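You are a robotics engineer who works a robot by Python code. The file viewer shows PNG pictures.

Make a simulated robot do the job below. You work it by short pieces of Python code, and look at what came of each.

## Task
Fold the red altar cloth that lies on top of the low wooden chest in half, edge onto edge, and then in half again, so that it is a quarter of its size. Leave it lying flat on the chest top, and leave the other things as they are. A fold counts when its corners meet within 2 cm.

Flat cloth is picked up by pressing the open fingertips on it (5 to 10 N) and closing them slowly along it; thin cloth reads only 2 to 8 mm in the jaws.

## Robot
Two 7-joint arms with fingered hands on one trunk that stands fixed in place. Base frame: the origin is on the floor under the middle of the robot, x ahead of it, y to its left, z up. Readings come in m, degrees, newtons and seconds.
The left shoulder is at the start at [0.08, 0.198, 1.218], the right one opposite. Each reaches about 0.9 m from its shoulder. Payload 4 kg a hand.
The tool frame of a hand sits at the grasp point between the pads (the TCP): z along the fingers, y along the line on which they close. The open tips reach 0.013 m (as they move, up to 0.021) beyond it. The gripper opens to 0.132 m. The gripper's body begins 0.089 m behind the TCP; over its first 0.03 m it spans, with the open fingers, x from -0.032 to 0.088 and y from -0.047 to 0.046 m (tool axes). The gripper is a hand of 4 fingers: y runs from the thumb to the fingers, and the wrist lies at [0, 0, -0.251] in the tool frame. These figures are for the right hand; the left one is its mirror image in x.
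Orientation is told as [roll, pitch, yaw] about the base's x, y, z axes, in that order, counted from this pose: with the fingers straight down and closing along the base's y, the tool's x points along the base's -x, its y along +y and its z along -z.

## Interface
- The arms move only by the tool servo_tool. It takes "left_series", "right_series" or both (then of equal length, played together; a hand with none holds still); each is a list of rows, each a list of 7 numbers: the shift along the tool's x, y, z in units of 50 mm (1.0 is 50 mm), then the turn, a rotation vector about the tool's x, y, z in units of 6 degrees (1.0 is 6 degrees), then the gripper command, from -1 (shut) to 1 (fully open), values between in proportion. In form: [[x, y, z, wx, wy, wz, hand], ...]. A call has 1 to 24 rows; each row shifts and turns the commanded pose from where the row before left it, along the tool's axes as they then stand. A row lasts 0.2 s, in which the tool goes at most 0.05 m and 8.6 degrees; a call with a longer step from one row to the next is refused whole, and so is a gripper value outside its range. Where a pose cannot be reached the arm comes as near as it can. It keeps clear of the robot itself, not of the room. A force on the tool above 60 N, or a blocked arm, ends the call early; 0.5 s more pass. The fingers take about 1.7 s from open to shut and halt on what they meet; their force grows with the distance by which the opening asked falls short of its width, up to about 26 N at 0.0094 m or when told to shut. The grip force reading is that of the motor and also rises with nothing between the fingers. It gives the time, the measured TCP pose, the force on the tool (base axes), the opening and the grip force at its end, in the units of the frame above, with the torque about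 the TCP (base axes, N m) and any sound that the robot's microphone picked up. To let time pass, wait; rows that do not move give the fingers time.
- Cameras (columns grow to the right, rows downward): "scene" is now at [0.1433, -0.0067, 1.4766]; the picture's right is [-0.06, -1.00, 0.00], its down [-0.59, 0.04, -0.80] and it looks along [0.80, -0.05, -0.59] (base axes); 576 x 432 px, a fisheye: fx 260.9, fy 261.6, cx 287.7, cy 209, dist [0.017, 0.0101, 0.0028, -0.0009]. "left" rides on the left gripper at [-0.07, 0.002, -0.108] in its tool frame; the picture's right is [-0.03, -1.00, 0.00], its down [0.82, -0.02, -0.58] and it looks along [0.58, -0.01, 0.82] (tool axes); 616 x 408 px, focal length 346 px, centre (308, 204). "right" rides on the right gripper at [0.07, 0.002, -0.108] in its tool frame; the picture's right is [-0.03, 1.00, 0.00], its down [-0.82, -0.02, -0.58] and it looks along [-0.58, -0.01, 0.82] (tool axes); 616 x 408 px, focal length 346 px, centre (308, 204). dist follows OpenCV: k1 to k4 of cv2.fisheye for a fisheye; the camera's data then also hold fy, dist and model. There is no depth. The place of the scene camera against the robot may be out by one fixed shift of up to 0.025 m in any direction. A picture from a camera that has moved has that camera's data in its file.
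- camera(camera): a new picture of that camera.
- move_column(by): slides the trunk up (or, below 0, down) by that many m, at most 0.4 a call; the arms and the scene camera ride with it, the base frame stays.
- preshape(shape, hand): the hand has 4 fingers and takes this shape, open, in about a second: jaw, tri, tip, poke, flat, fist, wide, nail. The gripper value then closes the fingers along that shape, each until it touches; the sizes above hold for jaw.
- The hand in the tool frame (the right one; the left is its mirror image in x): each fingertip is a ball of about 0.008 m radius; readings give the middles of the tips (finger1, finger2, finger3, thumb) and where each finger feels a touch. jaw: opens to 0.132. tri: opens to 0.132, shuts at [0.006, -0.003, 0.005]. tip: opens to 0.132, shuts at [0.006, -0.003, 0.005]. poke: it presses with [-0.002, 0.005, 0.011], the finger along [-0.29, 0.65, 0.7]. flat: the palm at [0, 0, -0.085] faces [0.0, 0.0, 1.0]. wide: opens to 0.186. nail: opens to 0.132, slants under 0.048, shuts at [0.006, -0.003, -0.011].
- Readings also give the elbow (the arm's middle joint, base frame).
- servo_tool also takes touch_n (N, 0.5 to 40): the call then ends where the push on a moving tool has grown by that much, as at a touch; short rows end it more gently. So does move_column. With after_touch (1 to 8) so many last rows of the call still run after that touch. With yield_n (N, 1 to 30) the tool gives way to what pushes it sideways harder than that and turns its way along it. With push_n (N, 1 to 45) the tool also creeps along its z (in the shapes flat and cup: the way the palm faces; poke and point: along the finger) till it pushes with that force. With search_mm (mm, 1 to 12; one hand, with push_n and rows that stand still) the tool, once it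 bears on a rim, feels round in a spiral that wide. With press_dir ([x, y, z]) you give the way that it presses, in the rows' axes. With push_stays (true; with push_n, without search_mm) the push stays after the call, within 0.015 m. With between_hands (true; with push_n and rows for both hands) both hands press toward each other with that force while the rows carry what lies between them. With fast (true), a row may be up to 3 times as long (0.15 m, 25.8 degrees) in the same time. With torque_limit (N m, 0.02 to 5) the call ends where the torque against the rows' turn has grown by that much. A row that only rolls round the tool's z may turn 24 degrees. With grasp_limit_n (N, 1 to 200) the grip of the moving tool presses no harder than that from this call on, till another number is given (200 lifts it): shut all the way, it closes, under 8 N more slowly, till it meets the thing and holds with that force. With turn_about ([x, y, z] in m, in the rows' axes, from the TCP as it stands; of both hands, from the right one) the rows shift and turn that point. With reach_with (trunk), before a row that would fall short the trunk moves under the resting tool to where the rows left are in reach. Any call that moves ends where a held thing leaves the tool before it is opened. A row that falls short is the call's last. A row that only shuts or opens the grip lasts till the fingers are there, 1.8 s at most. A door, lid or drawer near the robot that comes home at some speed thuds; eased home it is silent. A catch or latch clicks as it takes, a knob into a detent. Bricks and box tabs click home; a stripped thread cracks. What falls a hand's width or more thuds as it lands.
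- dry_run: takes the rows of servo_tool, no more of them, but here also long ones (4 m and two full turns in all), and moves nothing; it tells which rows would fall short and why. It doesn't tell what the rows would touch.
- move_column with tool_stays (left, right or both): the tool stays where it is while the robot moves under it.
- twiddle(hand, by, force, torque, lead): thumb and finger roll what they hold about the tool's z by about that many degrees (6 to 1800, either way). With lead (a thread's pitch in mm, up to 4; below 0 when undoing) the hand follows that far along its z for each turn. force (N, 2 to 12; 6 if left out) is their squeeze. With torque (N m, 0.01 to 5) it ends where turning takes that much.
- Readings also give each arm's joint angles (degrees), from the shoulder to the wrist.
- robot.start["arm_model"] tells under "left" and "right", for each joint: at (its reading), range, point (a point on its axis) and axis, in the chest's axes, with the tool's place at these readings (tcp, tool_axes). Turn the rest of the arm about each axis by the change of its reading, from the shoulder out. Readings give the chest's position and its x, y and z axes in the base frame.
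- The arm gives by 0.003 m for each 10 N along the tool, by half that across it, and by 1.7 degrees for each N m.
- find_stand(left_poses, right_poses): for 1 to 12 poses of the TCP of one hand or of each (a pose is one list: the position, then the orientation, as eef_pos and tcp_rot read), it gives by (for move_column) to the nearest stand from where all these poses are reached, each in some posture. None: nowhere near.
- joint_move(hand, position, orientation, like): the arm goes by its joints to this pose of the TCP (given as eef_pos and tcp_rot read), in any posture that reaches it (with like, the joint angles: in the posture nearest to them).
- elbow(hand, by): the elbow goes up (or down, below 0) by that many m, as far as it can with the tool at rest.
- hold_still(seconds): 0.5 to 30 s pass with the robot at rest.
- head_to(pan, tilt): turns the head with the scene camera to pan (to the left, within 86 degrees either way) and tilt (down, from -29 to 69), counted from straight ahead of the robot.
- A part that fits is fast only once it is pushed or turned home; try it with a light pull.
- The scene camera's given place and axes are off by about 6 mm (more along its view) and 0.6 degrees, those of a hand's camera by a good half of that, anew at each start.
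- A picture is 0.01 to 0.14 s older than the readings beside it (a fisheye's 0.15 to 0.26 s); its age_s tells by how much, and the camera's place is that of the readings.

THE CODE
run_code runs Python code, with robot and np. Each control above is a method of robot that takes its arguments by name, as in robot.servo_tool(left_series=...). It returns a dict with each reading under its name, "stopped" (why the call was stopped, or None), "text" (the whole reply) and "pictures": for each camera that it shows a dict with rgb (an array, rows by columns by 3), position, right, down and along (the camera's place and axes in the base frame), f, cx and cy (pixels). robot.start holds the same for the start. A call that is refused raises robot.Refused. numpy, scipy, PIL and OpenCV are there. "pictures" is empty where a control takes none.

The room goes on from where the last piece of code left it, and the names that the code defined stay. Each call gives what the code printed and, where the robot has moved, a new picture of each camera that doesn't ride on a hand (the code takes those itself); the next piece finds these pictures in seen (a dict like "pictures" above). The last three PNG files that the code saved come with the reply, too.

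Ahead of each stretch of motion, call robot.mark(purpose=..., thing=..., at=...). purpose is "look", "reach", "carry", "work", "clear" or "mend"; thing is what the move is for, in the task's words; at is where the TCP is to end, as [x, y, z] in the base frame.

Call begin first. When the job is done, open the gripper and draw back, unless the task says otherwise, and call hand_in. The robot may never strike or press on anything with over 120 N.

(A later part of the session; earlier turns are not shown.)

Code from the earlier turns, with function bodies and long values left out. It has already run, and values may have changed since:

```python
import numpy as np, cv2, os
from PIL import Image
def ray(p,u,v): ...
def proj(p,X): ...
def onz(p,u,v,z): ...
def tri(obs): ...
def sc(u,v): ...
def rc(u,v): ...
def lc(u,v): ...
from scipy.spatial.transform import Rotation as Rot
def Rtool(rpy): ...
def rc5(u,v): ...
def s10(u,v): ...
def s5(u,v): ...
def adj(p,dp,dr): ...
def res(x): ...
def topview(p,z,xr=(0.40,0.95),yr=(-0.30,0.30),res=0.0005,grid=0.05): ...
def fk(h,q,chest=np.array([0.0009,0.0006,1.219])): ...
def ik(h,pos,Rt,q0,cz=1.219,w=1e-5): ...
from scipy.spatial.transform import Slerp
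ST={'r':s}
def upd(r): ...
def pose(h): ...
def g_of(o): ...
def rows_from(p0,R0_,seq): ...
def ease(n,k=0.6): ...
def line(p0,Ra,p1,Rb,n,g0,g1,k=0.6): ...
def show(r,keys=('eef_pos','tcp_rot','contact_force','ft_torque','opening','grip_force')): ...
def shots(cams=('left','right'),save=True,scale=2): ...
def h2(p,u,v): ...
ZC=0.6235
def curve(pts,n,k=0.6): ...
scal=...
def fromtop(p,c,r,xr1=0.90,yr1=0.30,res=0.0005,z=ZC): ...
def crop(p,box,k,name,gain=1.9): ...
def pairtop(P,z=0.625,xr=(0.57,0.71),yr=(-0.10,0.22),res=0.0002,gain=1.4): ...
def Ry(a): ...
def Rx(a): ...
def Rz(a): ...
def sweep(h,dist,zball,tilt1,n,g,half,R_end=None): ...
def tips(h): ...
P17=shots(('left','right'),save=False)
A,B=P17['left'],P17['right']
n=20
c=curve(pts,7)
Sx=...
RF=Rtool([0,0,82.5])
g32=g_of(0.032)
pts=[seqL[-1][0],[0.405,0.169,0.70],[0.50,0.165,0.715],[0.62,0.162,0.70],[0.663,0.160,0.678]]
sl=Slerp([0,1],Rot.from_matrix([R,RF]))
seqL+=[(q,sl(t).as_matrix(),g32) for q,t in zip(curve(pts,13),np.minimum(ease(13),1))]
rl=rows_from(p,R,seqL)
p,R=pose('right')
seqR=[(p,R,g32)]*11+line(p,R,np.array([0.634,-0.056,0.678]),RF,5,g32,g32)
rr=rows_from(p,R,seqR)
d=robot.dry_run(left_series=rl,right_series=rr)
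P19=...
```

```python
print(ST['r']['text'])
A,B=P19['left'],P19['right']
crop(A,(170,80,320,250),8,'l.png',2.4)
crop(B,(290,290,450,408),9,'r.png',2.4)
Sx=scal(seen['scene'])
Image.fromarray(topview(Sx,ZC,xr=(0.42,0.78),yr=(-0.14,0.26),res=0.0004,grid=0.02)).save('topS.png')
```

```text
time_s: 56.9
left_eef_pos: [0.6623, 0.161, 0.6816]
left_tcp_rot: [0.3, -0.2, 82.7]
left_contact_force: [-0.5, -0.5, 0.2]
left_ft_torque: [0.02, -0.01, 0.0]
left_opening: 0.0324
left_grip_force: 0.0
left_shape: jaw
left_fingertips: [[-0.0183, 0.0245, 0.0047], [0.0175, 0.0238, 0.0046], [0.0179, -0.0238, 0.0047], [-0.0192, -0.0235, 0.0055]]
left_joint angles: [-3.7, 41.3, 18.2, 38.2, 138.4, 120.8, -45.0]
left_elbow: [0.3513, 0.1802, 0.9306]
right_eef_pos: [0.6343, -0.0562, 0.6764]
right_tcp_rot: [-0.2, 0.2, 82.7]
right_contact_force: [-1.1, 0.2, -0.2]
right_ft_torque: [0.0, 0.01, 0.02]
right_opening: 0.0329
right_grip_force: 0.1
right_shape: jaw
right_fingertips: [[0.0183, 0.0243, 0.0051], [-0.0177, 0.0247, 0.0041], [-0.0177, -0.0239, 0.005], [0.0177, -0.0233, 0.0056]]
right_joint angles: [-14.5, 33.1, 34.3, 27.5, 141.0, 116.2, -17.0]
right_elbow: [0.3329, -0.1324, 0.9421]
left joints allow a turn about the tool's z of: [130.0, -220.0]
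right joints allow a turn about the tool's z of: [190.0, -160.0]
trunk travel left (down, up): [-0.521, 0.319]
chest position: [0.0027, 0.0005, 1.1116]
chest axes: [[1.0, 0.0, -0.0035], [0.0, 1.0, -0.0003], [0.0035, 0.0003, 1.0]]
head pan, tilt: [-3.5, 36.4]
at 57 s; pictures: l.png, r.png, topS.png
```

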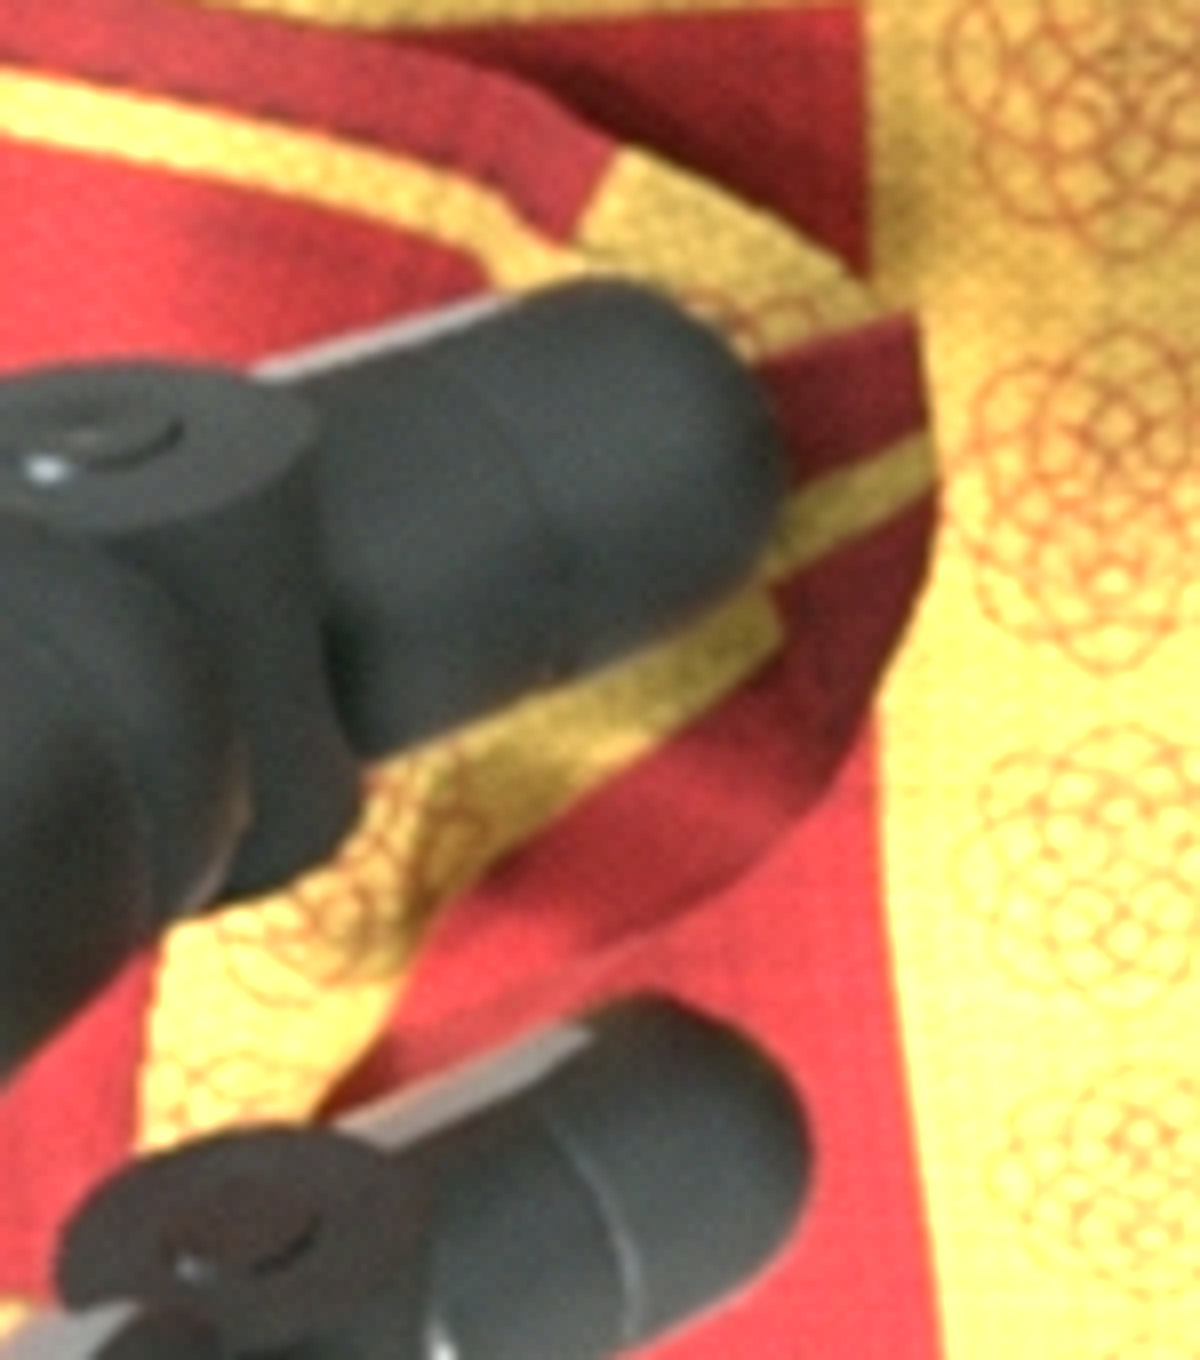

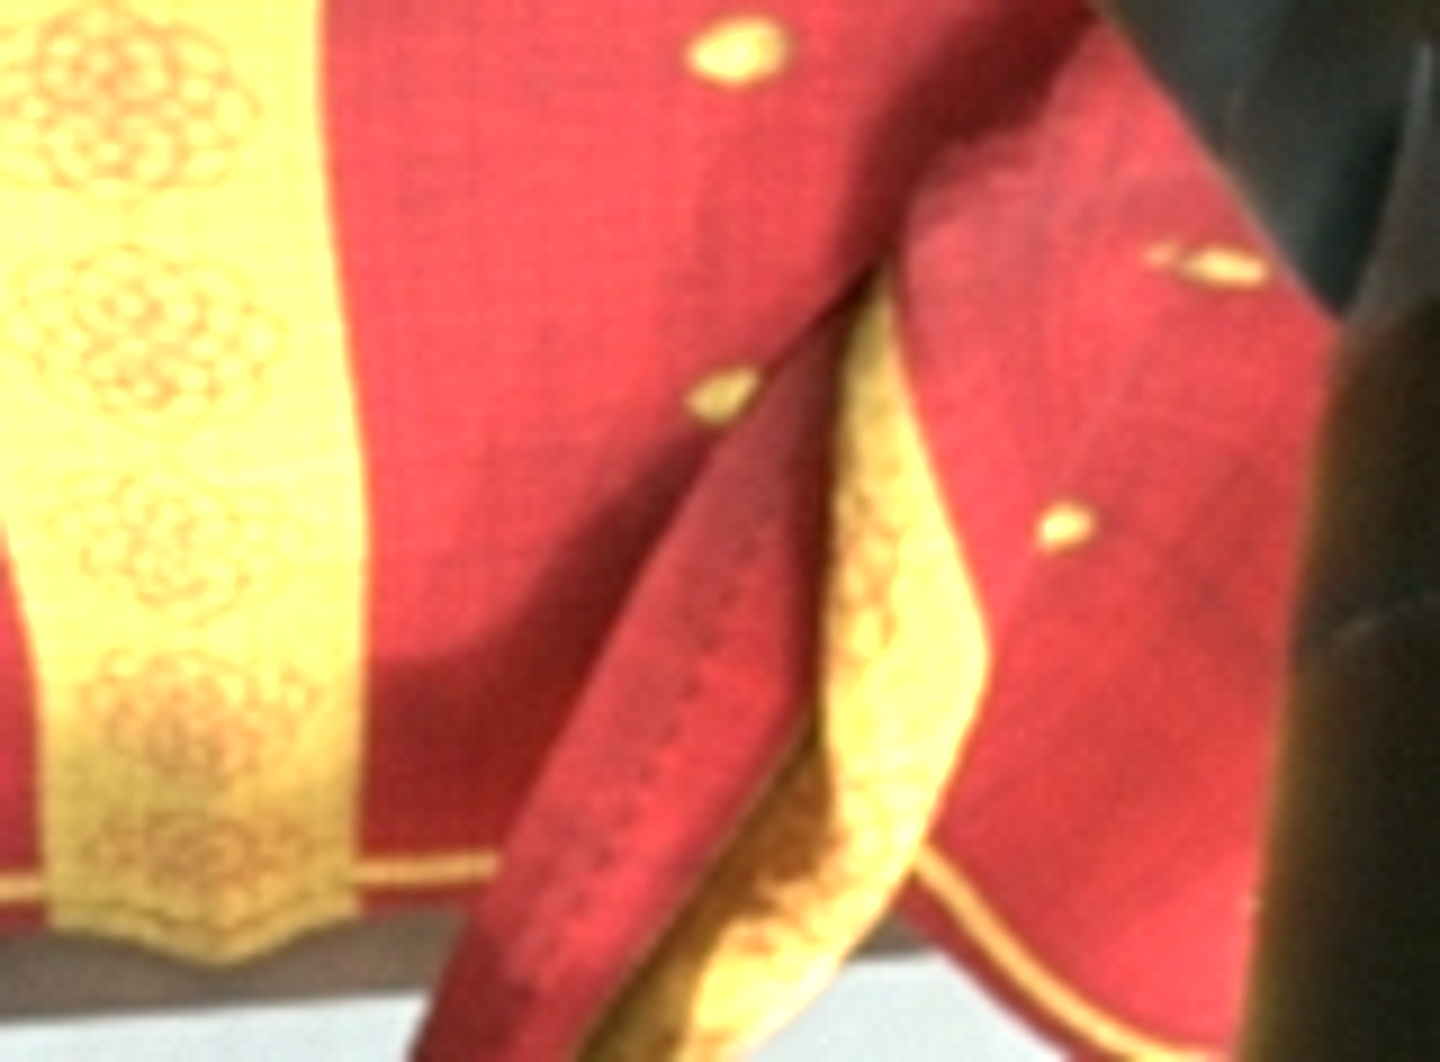

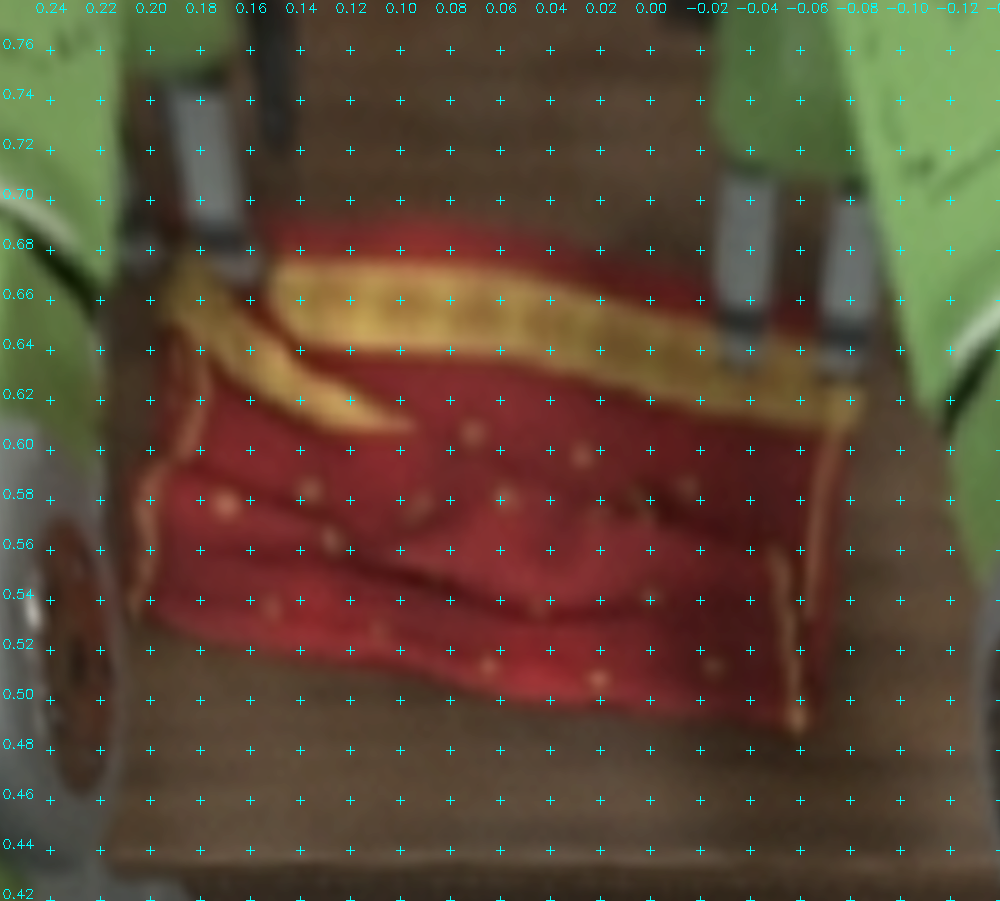

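```python
p,R=pose('left')
pts=[p,[0.63,0.162,0.695],[0.575,0.165,0.695]]
c=curve(pts,7)
ops=[0.032,0.032,0.032,0.036,0.050,0.065,0.080]
seqL=[(q,R,g_of(o)) for q,o in zip(c,ops)]+[(c[-1],R,g_of(0.085))]*2
robot.mark(purpose='mend',thing='corner of the red altar cloth that clings to the left fingertip',at=[0.575,0.165,0.695])
r=upd(robot.servo_tool(left_series=rows_from(p,R,seqL))); print(r['text'])
P20=shots(('left','right'))
```

```text
time_s: 59.5
left_eef_pos: [0.574, 0.1645, 0.693]
left_tcp_rot: [0.1, -0.3, 82.6]
left_contact_force: [-0.3, -0.8, 0.5]
left_mean force: [0.25, 0.06, -0.05]
left_ft_torque: [0.02, 0.01, 0.0]
left_opening: 0.0834
left_grip_force: 0.0
left_shape: jaw
left_fingertips: [[-0.0184, 0.05, 0.0062], [0.0179, 0.0497, 0.0048], [0.0179, -0.0501, 0.0064], [-0.0195, -0.0505, 0.0052]]
left_joint angles: [-4.0, 12.3, 41.5, 55.7, 125.1, 140.9, -58.1]
left_elbow: [0.2732, 0.1873, 0.8757]
right_eef_pos: [0.6338, -0.0559, 0.6762]
right_tcp_rot: [-0.2, 0.2, 82.7]
right_contact_force: [0.8, -0.8, 0.0]
right_mean force: [0.03, -0.2, 0.04]
right_ft_torque: [0.05, 0.0, 0.02]
right_opening: 0.0329
right_grip_force: 0.1
right_shape: jaw
right_fingertips: [[0.0183, 0.0243, 0.0051], [-0.0177, 0.0247, 0.0041], [-0.0177, -0.0239, 0.005], [0.0177, -0.0233, 0.0056]]
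right_joint angles: [-14.5, 33.1, 34.3, 27.5, 141.0, 116.1, -16.9]
right_elbow: [0.3318, -0.1302, 0.9368]
left joints allow a turn about the tool's z of: [130.0, -240.0]
trunk travel left (down, up): [-0.521, 0.319]
chest position: [0.0024, 0.0005, 1.1116]
chest axes: [[1.0, 0.0, -0.0032], [0.0, 1.0, -0.0003], [0.0032, 0.0003, 1.0]]
head pan, tilt: [-3.5, 36.4]
at 60 s; pictures: scene, left.png, right.png
```

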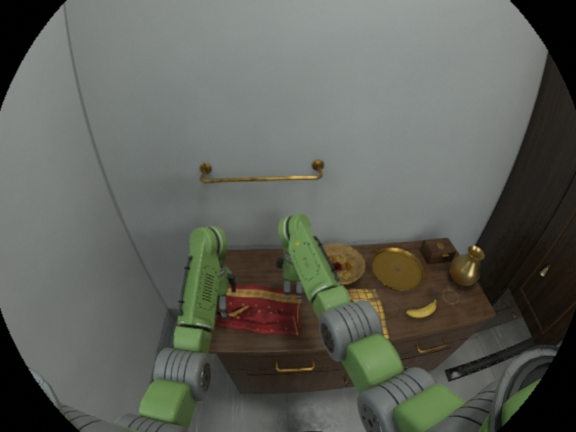

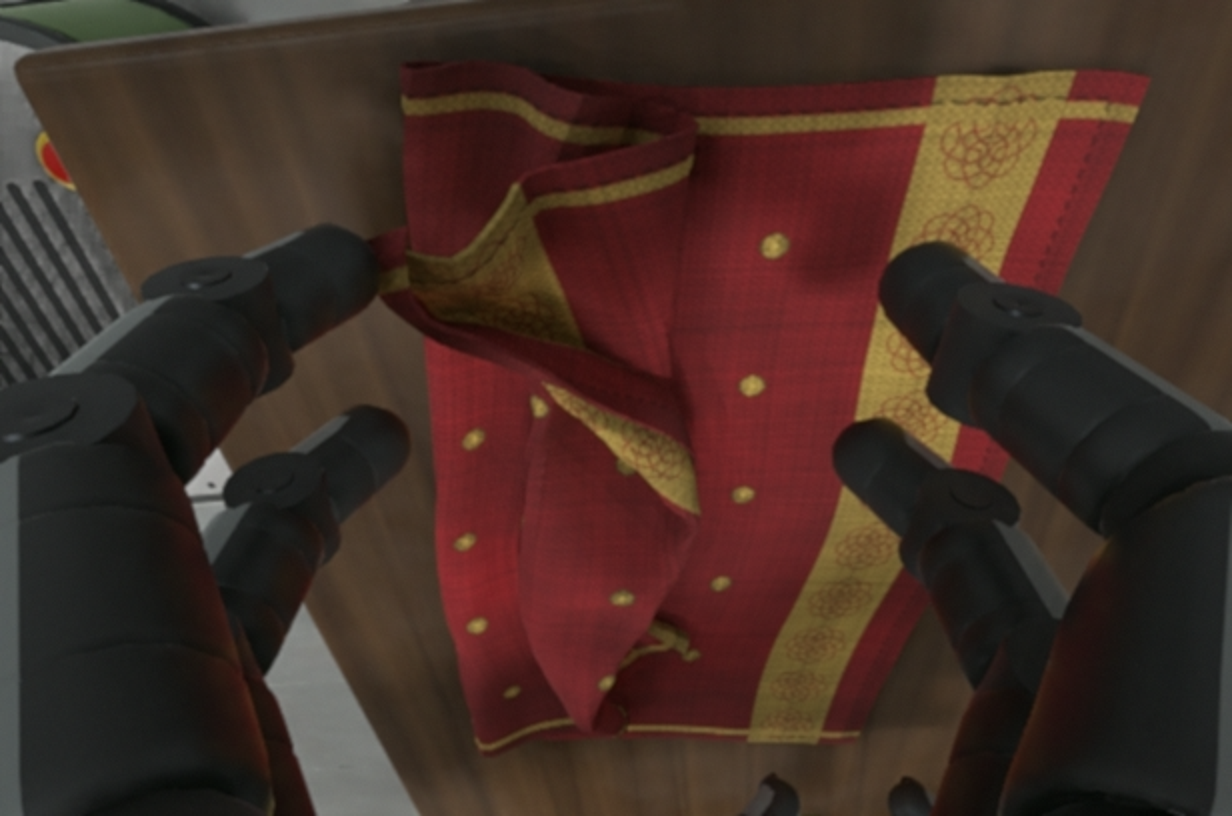

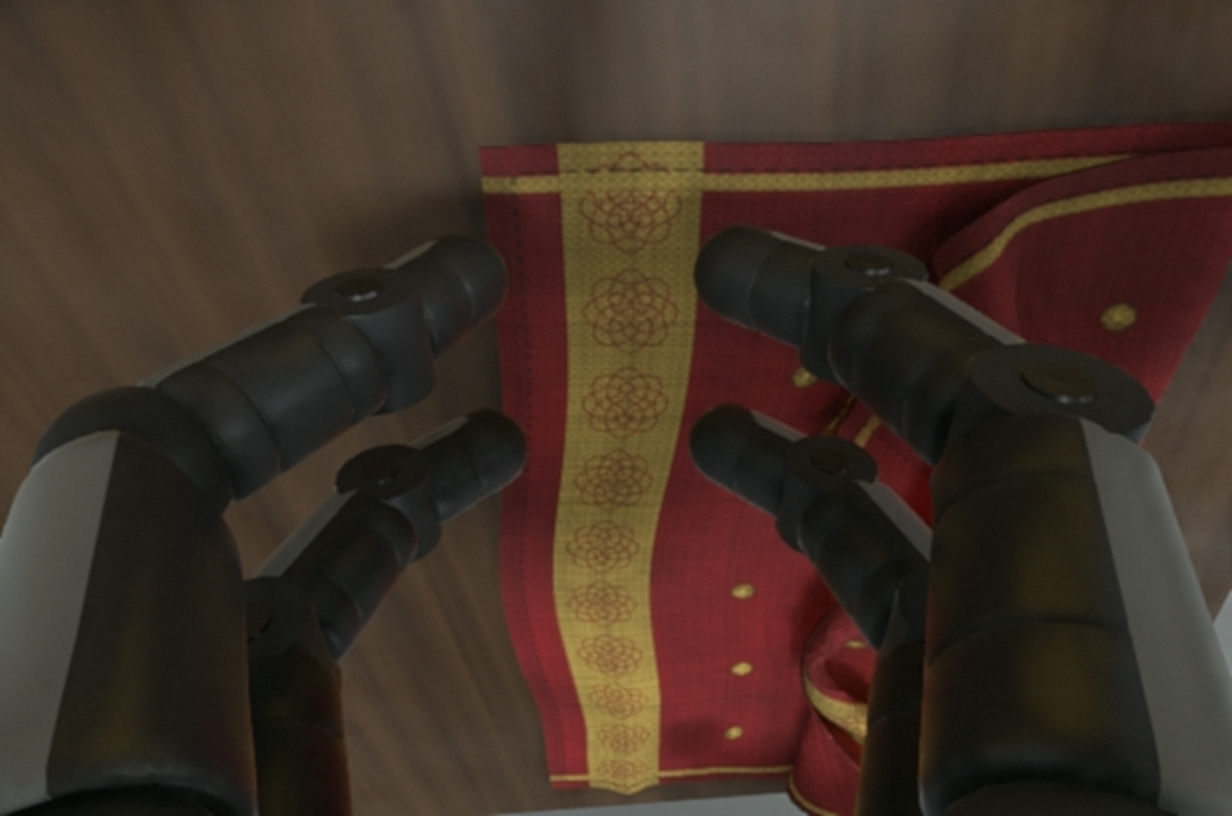

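```python
p,R=pose('left')
RB=Ry(12)@RF
def tcp_from_far(b,Rt,o): return np.array(b)-Rt@np.array([0,-(o/2+0.008),0.005])
far=np.array([0.573,0.166,0.652])
tg=tcp_from_far(far,RB,0.036)
seq=line(p,R,tg,RB,6,g_of(0.085),g_of(0.036))
robot.mark(purpose='mend',thing='corner of the red altar cloth snagged on the left fingertip',at=tcp_from_far([0.573,0.166,0.632],RB,0.13).tolist())
r=upd(robot.servo_tool(left_series=rows_from(p,R,seq))); show(r)
p,R=pose('left')
seq=[(p+[0,0,-d],R,g_of(0.036)) for d in np.arange(0.004,0.029,0.004)]
r=upd(robot.servo_tool(left_series=rows_from(p,R,seq),touch_n=4)); show(r); print(tips('left'))
P21=shots(('left',))
```

```text
t 61.2 stopped None chest [0.0025, 0.0005, 1.1116]
left eef_pos=[0.5494, 0.1703, 0.6608] tcp_rot=[11.7, 1.6, 82.8] contact_force=[-1.1, -0.1, -0.3] ft_torque=[-0.03, 0.01, 0.01] opening=0.0379 grip_force=12.5
right eef_pos=[0.6339, -0.0559, 0.6762] tcp_rot=[-0.2, 0.2, 82.7] contact_force=[-1.1, 0.8, -0.4] ft_torque=[0.0, 0.0, 0.01] opening=0.0329 grip_force=0.1
t 61.9 stopped stopped in row 1 (left hand): the held thing left the tool; the commanded pose is now the measured one chest [0.0024, 0.0005, 1.1116]
left eef_pos=[0.5494, 0.1708, 0.6609] tcp_rot=[11.6, 1.6, 82.8] contact_force=[-0.3, 1.1, -0.5] ft_torque=[0.01, 0.02, 0.05] opening=0.0369 grip_force=0.2
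right eef_pos=[0.6338, -0.0559, 0.6763] tcp_rot=[-0.2, 0.2, 82.7] contact_force=[-0.6, 0.4, 0.2] ft_torque=[-0.03, 0.02, 0.02] opening=0.0329 grip_force=0.1
[[0.5254 0.1921 0.6606]
 [0.5204 0.1557 0.6614]
 [0.5731 0.1501 0.6508]
 [0.5755 0.1853 0.6495]]
at 62 s; pictures: scene, left.png
```

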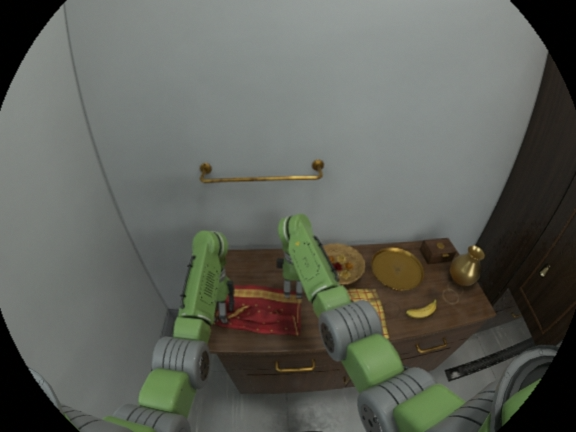

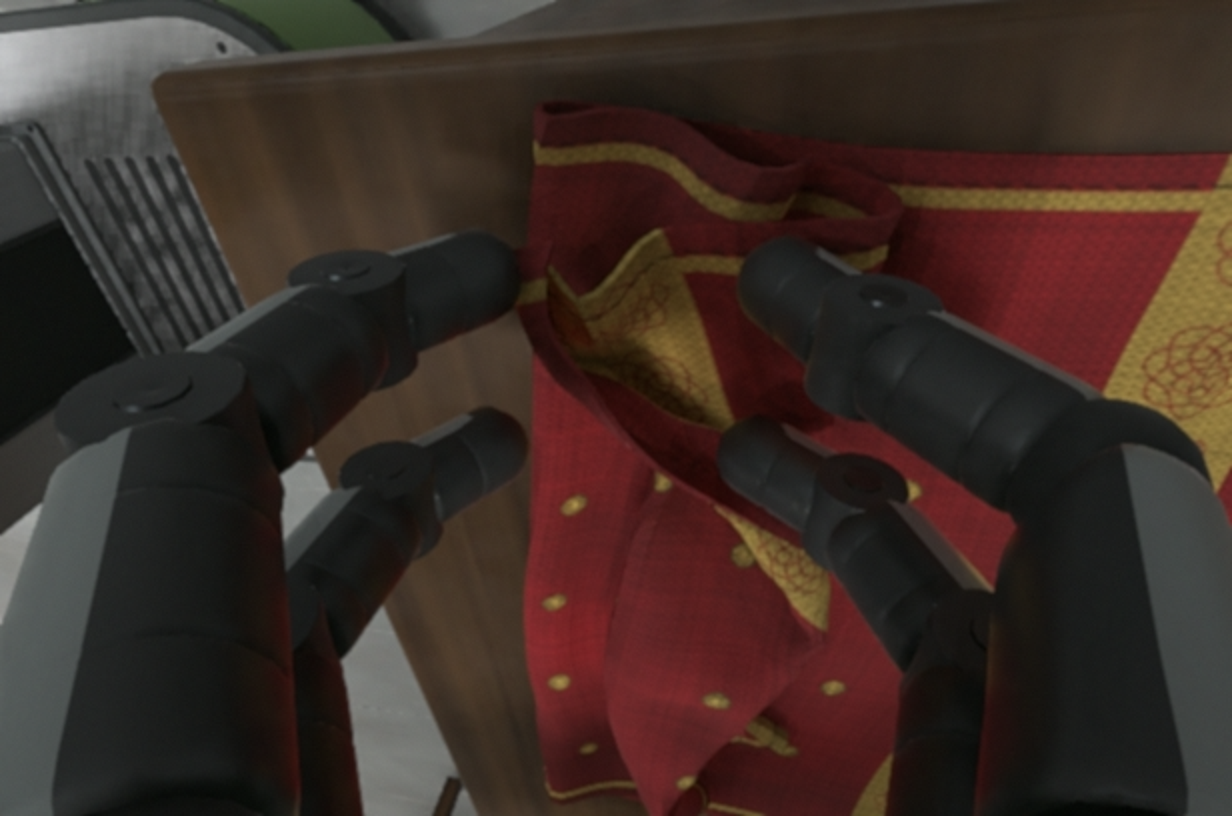

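```python
p,R=pose('left')
seq=[(p+[0,0,-d],R,g_of(0.036)) for d in np.arange(0.004,0.029,0.004)]
r=upd(robot.servo_tool(left_series=rows_from(p,R,seq),touch_n=5)); show(r); print(tips('left'))
P21=shots(('left',))
```

```text
t 64.0 stopped stopped in row 7 (left hand): the force on the tool changed by as much as was asked; the commanded pose now lies on the row's line, as far along as the tool got chest [0.0022, 0.0004, 1.1116]
left eef_pos=[0.5506, 0.1712, 0.642] tcp_rot=[11.2, 1.4, 82.9] contact_force=[0.0, 0.3, 3.0] ft_torque=[0.06, -0.07, -0.04] opening=0.0361 grip_force=0.1
right eef_pos=[0.6338, -0.0559, 0.6763] tcp_rot=[-0.2, 0.2, 82.7] contact_force=[-0.8, -0.2, 0.6] ft_torque=[-0.02, 0.03, 0.01] opening=0.0329 grip_force=0.1
[[0.5265 0.1924 0.6416]
 [0.5217 0.1561 0.6423]
 [0.5727 0.1503 0.632 ]
 [0.5758 0.1855 0.632 ]]
at 64 s; pictures: scene, left.png
```

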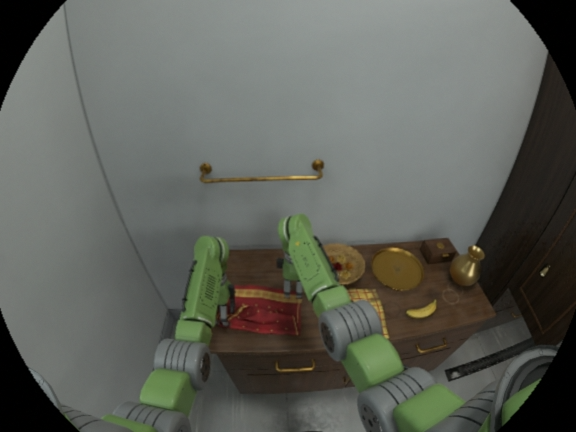

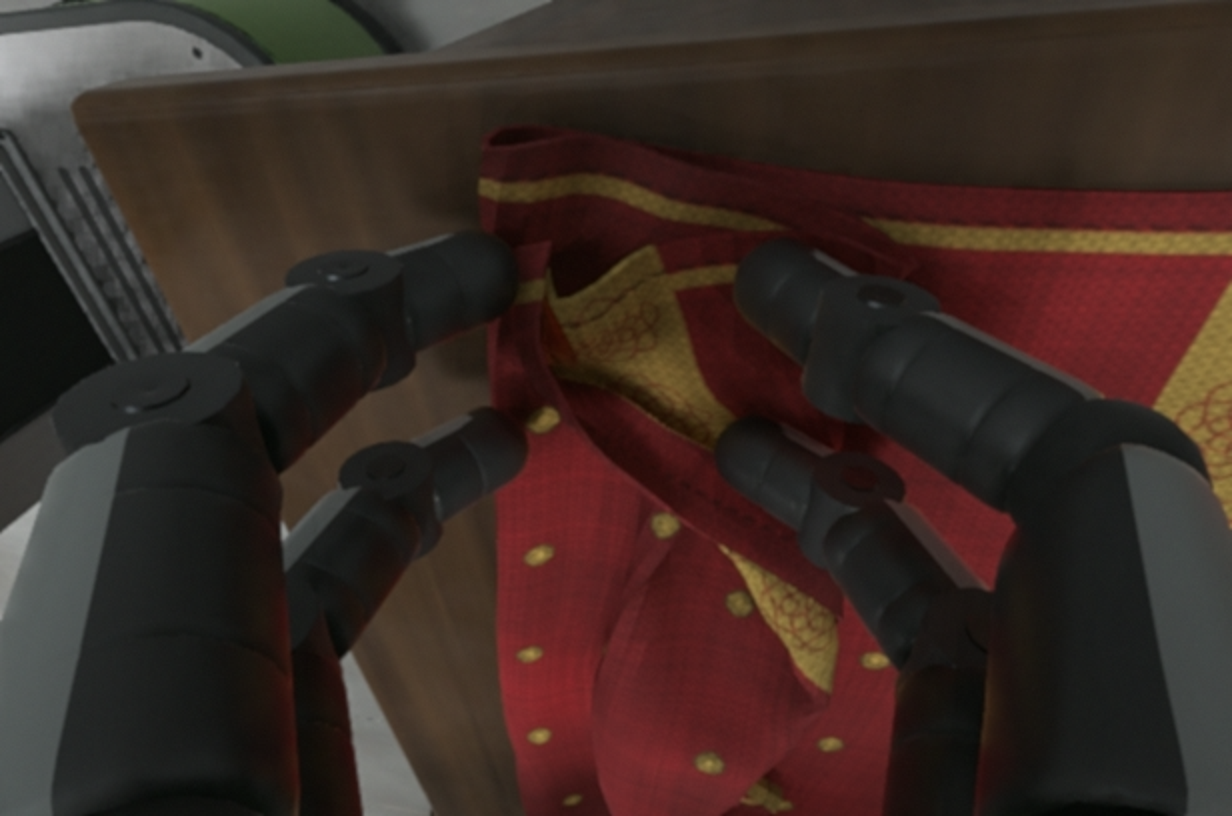

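```python
p,R=pose('left')
seq=[(p+[0,0,-0.0015],R,g_of(0.036))]
for o in np.linspace(0.036,0.108,8)[1:]:
    seq.append((p+[0,0,-0.0015]+R@np.array([0,(o-0.036)/2,0]),R,g_of(o)))
r=upd(robot.servo_tool(left_series=rows_from(p,R,seq))); show(r); print(tips('left'))
P22=shots(('left',))
```

```text
t 66.1 stopped None chest [0.0027, 0.0008, 1.1107]
left eef_pos=[0.515, 0.1742, 0.6464] tcp_rot=[11.1, 1.6, 82.9] contact_force=[-0.8, -0.1, 2.7] ft_torque=[-0.09, -0.14, -0.06] opening=0.1031 grip_force=0.1
right eef_pos=[0.6324, -0.0558, 0.6768] tcp_rot=[-0.2, 0.2, 82.7] contact_force=[-0.4, 0.2, 0.3] ft_torque=[0.0, -0.04, 0.02] opening=0.0329 grip_force=0.1
[[0.4403 0.2017 0.6613]
 [0.4535 0.1635 0.6531]
 [0.5735 0.1483 0.6293]
 [0.5789 0.1844 0.6287]]
at 66 s; pictures: scene, left.png
```

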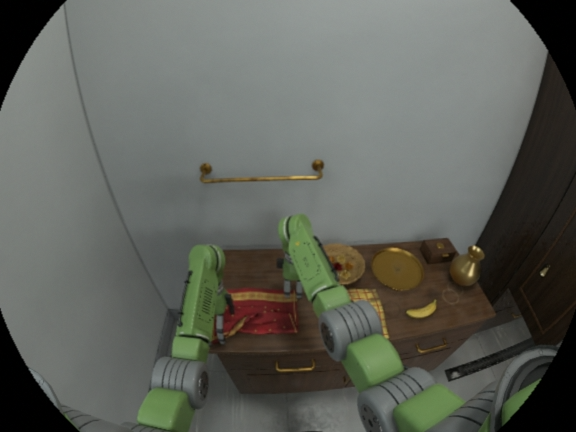

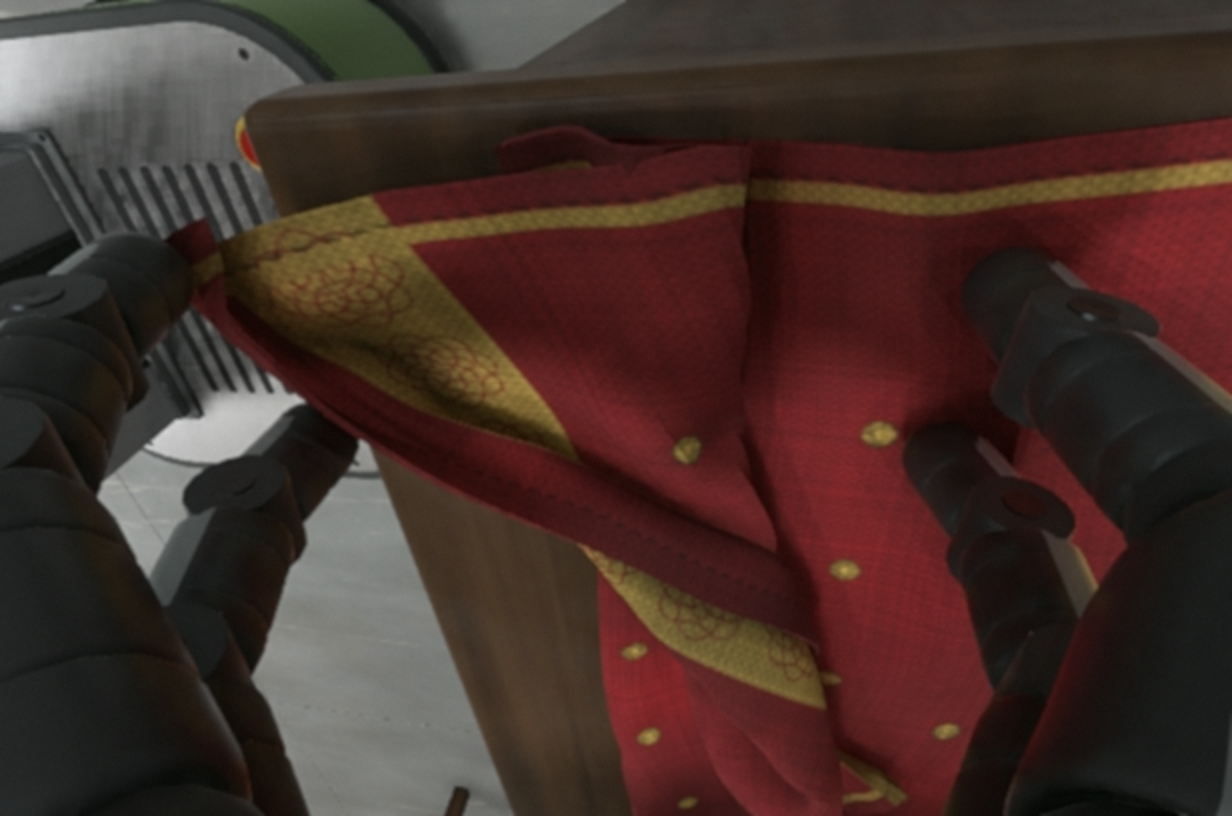

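```python
print(ST['r']['text'])
Sx=scal(robot.camera(camera='scene')['pictures']['scene'])
Image.fromarray(topview(Sx,0.628,xr=(0.38,0.74),yr=(-0.14,0.26),res=0.0004,grid=0.02)).save('topS.png')
P22['right']=robot.camera(camera='right')['pictures']['right']
Image.fromarray(topview(P22['left'],0.628,xr=(0.40,0.66),yr=(-0.10,0.24),res=0.0003,grid=0.02)).point(lambda v:min(255,int(v*1.4))).save('topL.png')
crop(P22['left'],(20,80,180,230),8,'l.png',2.4)
```

```text
time_s: 66.1
left_eef_pos: [0.515, 0.1742, 0.6464]
left_tcp_rot: [11.1, 1.6, 82.9]
left_contact_force: [-0.8, -0.1, 2.7]
left_ft_torque: [-0.09, -0.14, -0.06]
left_opening: 0.1031
left_grip_force: 0.1
left_shape: jaw
left_fingertips: [[-0.0176, 0.079, -0.0002], [0.0184, 0.0598, 0.0054], [0.018, -0.0635, 0.0055], [-0.0185, -0.0643, 0.0049]]
left_joint angles: [-2.6, 7.7, 43.9, 49.9, 120.7, 147.7, -64.4]
left_elbow: [0.2582, 0.1901, 0.8666]
right_eef_pos: [0.6324, -0.0558, 0.6768]
right_tcp_rot: [-0.2, 0.2, 82.7]
right_contact_force: [-0.4, 0.2, 0.3]
right_ft_torque: [0.0, -0.04, 0.02]
right_opening: 0.0329
right_grip_force: 0.1
right_shape: jaw
right_fingertips: [[0.0183, 0.0243, 0.0051], [-0.0177, 0.0247, 0.0041], [-0.0177, -0.0239, 0.005], [0.0177, -0.0233, 0.0056]]
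right_joint angles: [-14.5, 33.2, 34.2, 27.5, 141.0, 116.1, -16.9]
right_elbow: [0.3307, -0.1302, 0.9412]
left joints allow a turn about the tool's z of: [120.0, -250.0]
trunk travel left (down, up): [-0.521, 0.319]
chest position: [0.0027, 0.0008, 1.1107]
chest axes: [[1.0, 0.0001, -0.0025], [-0.0001, 1.0, -0.0004], [0.0025, 0.0004, 1.0]]
head pan, tilt: [-3.5, 36.4]
at 67 s; pictures: topS.png, topL.png, l.png
```

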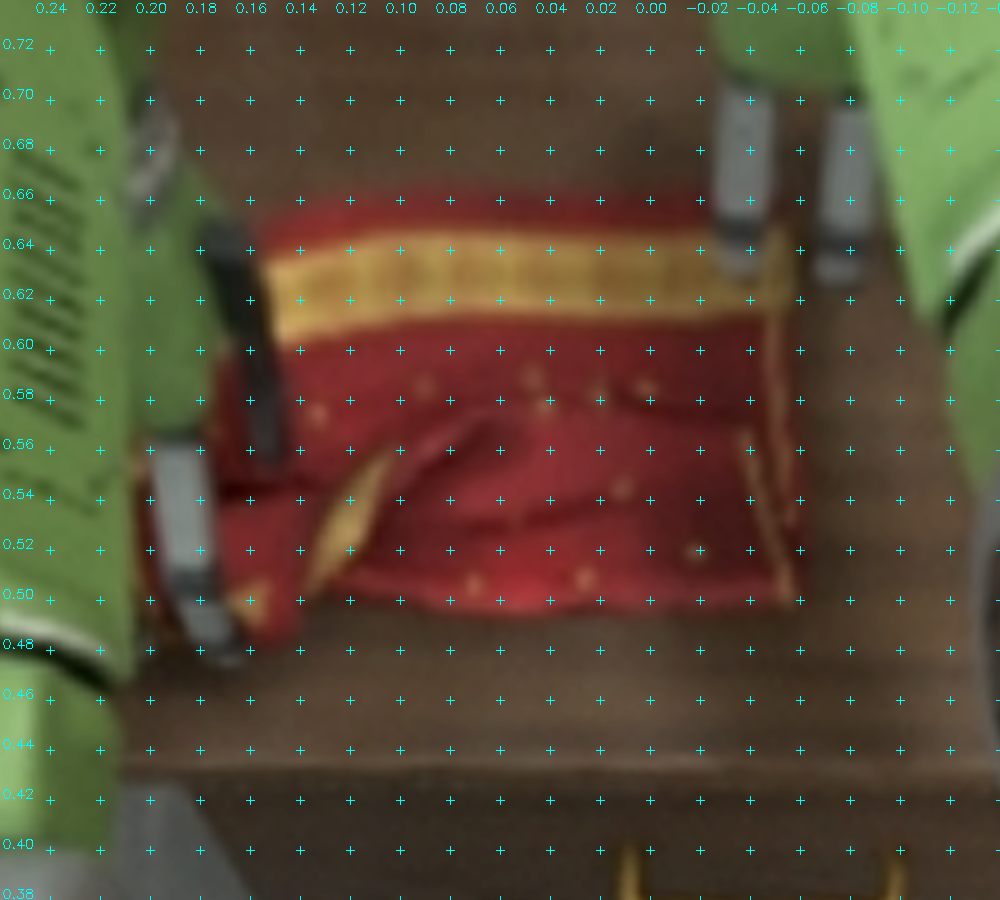

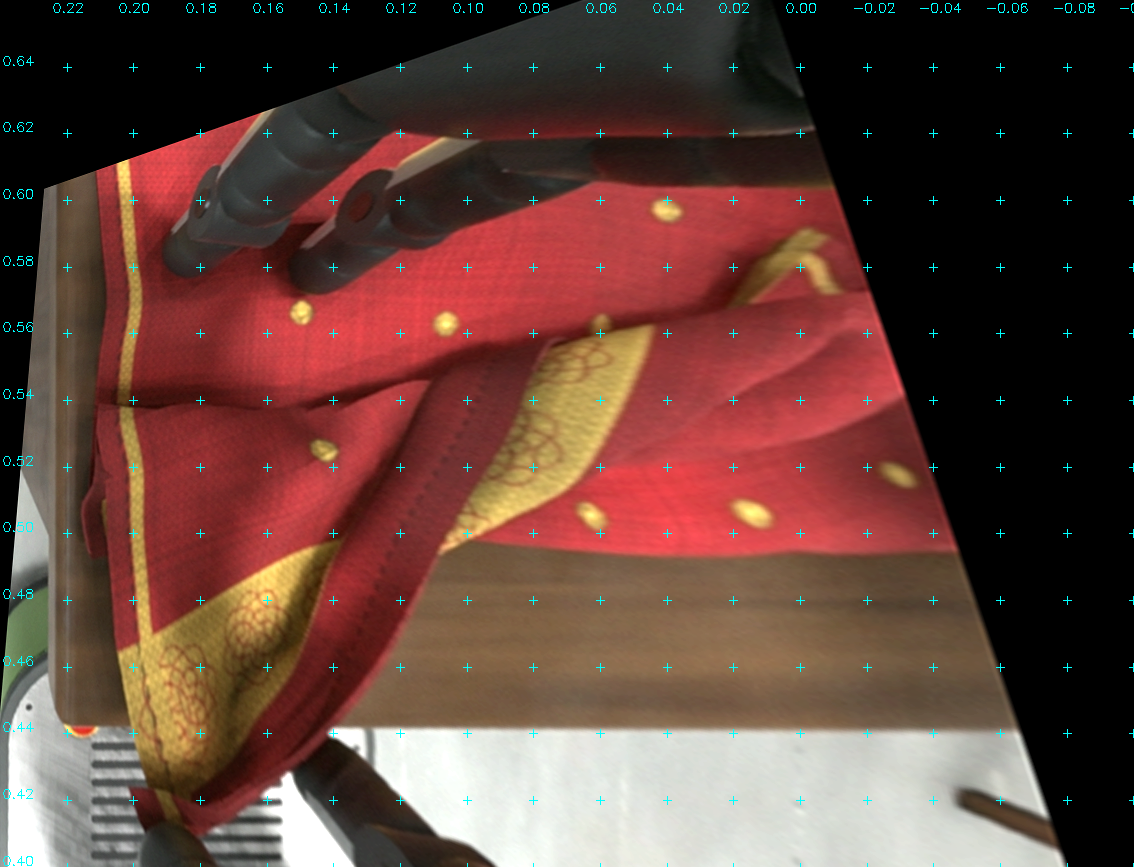

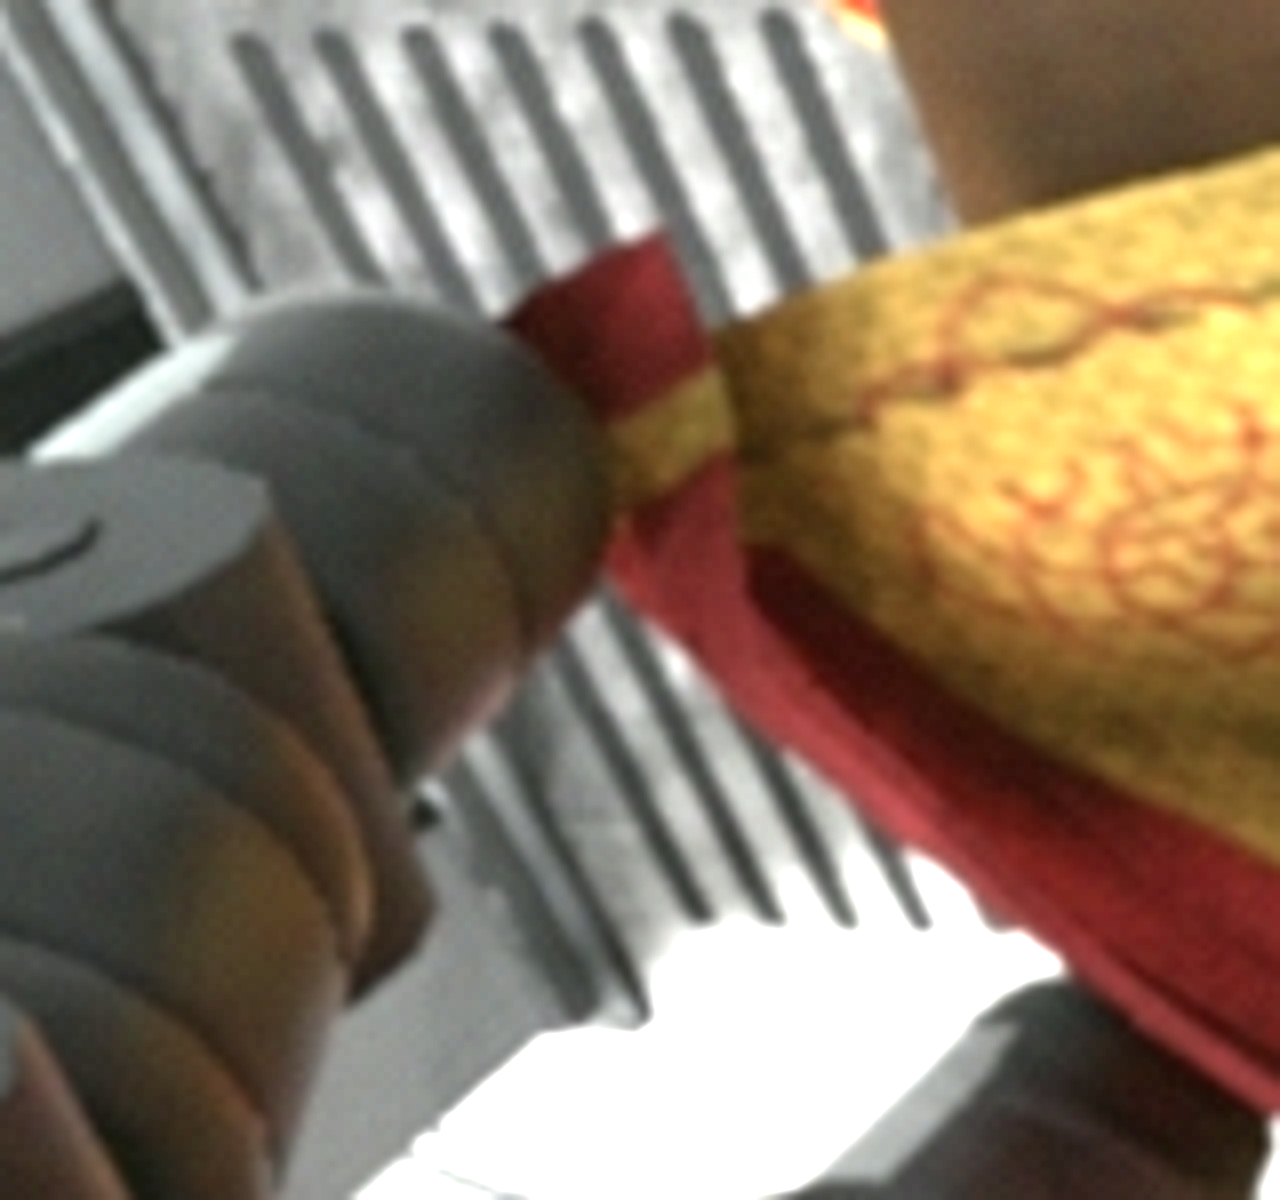

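```python
gL_=g_of(0.108)
RP=Rx(-35)@RF
offS=np.array([-0.0176,0.079,0.0])
p,R=pose('left')
s0=p+R@offS
pts=[s0,s0+[0.003,0,0.025],[0.465,0.205,0.725]]
n=9
sl=Slerp([0,1],Rot.from_matrix([R,RP]))
seqL=[]
for i,(q,t) in enumerate(zip(curve(pts,n),np.minimum(ease(n),1))):
    Rt=sl(np.clip((t-0.15)/0.85,0,1)).as_matrix(); seqL.append((q-Rt@offS,Rt,gL_))
rl=rows_from(p,R,seqL)
p,R=pose('right')
RPin=Rtool([0,0,88])
seqR=[(p,R,g_of(0.032))]*2
pts=[p,[0.56,0.01,0.68],[0.538,0.025,0.652]]
sl=Slerp([0,1],Rot.from_matrix([R,RPin]))
seqR+=[(q,sl(t).as_matrix(),g_of(0.032+(0.02-0.032)*min(1,2*t))) for q,t in zip(curve(pts,n-2),np.minimum(ease(n-2),1))]
rr=rows_from(p,R,seqR)
d=robot.dry_run(left_series=rl,right_series=rr);print(d['text'])
if 'every row is in reach' in d['text']:
    robot.mark(purpose='mend',thing='red altar cloth: hold it down to free the snagged corner',at=[0.538,0.025,0.636])
    r=upd(robot.servo_tool(left_series=rl,right_series=rr)); show(r)
    if r['stopped'] is None:
        r=upd(robot.servo_tool(right_series=[[0,0,0.1,0,0,0,g_of(0.02)]]*2+[[0,0,0,0,0,0,g_of(0.02)]]*5,push_n=16,push_stays=True)); show(r); print(tips('right'))
    P23=shots(('left','right'))
```

```text
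every row is in reach
left fingertips at the last pose, as now bent (base frame): [[0.506, 0.198, 0.722], [0.504, 0.168, 0.742], [0.578, 0.159, 0.747], [0.587, 0.19, 0.727]]
right fingertips at the last pose, as now bent (base frame): [[0.514, 0.008, 0.646], [0.515, 0.044, 0.646], [0.563, 0.042, 0.646], [0.562, 0.006, 0.646]]
t 68.4 stopped stopped in row 5 (left hand): the held thing left the tool; the commanded pose is now the measured one chest [0.0038, -0.0001, 1.1108]
left eef_pos=[0.5204, 0.1733, 0.6712] tcp_rot=[9.1, 6.7, 83.2] contact_force=[0.7, -0.1, 0.3] ft_torque=[-0.01, 0.02, 0.04] opening=0.088 grip_force=0.0
right eef_pos=[0.6228, -0.046, 0.6778] tcp_rot=[-0.1, 0.2, 83.1] contact_force=[0.6, 0.1, 0.0] ft_torque=[0.02, -0.01, 0.0] opening=0.0201 grip_force=15.9
at 69 s; pictures: scene, left.png, right.png
```

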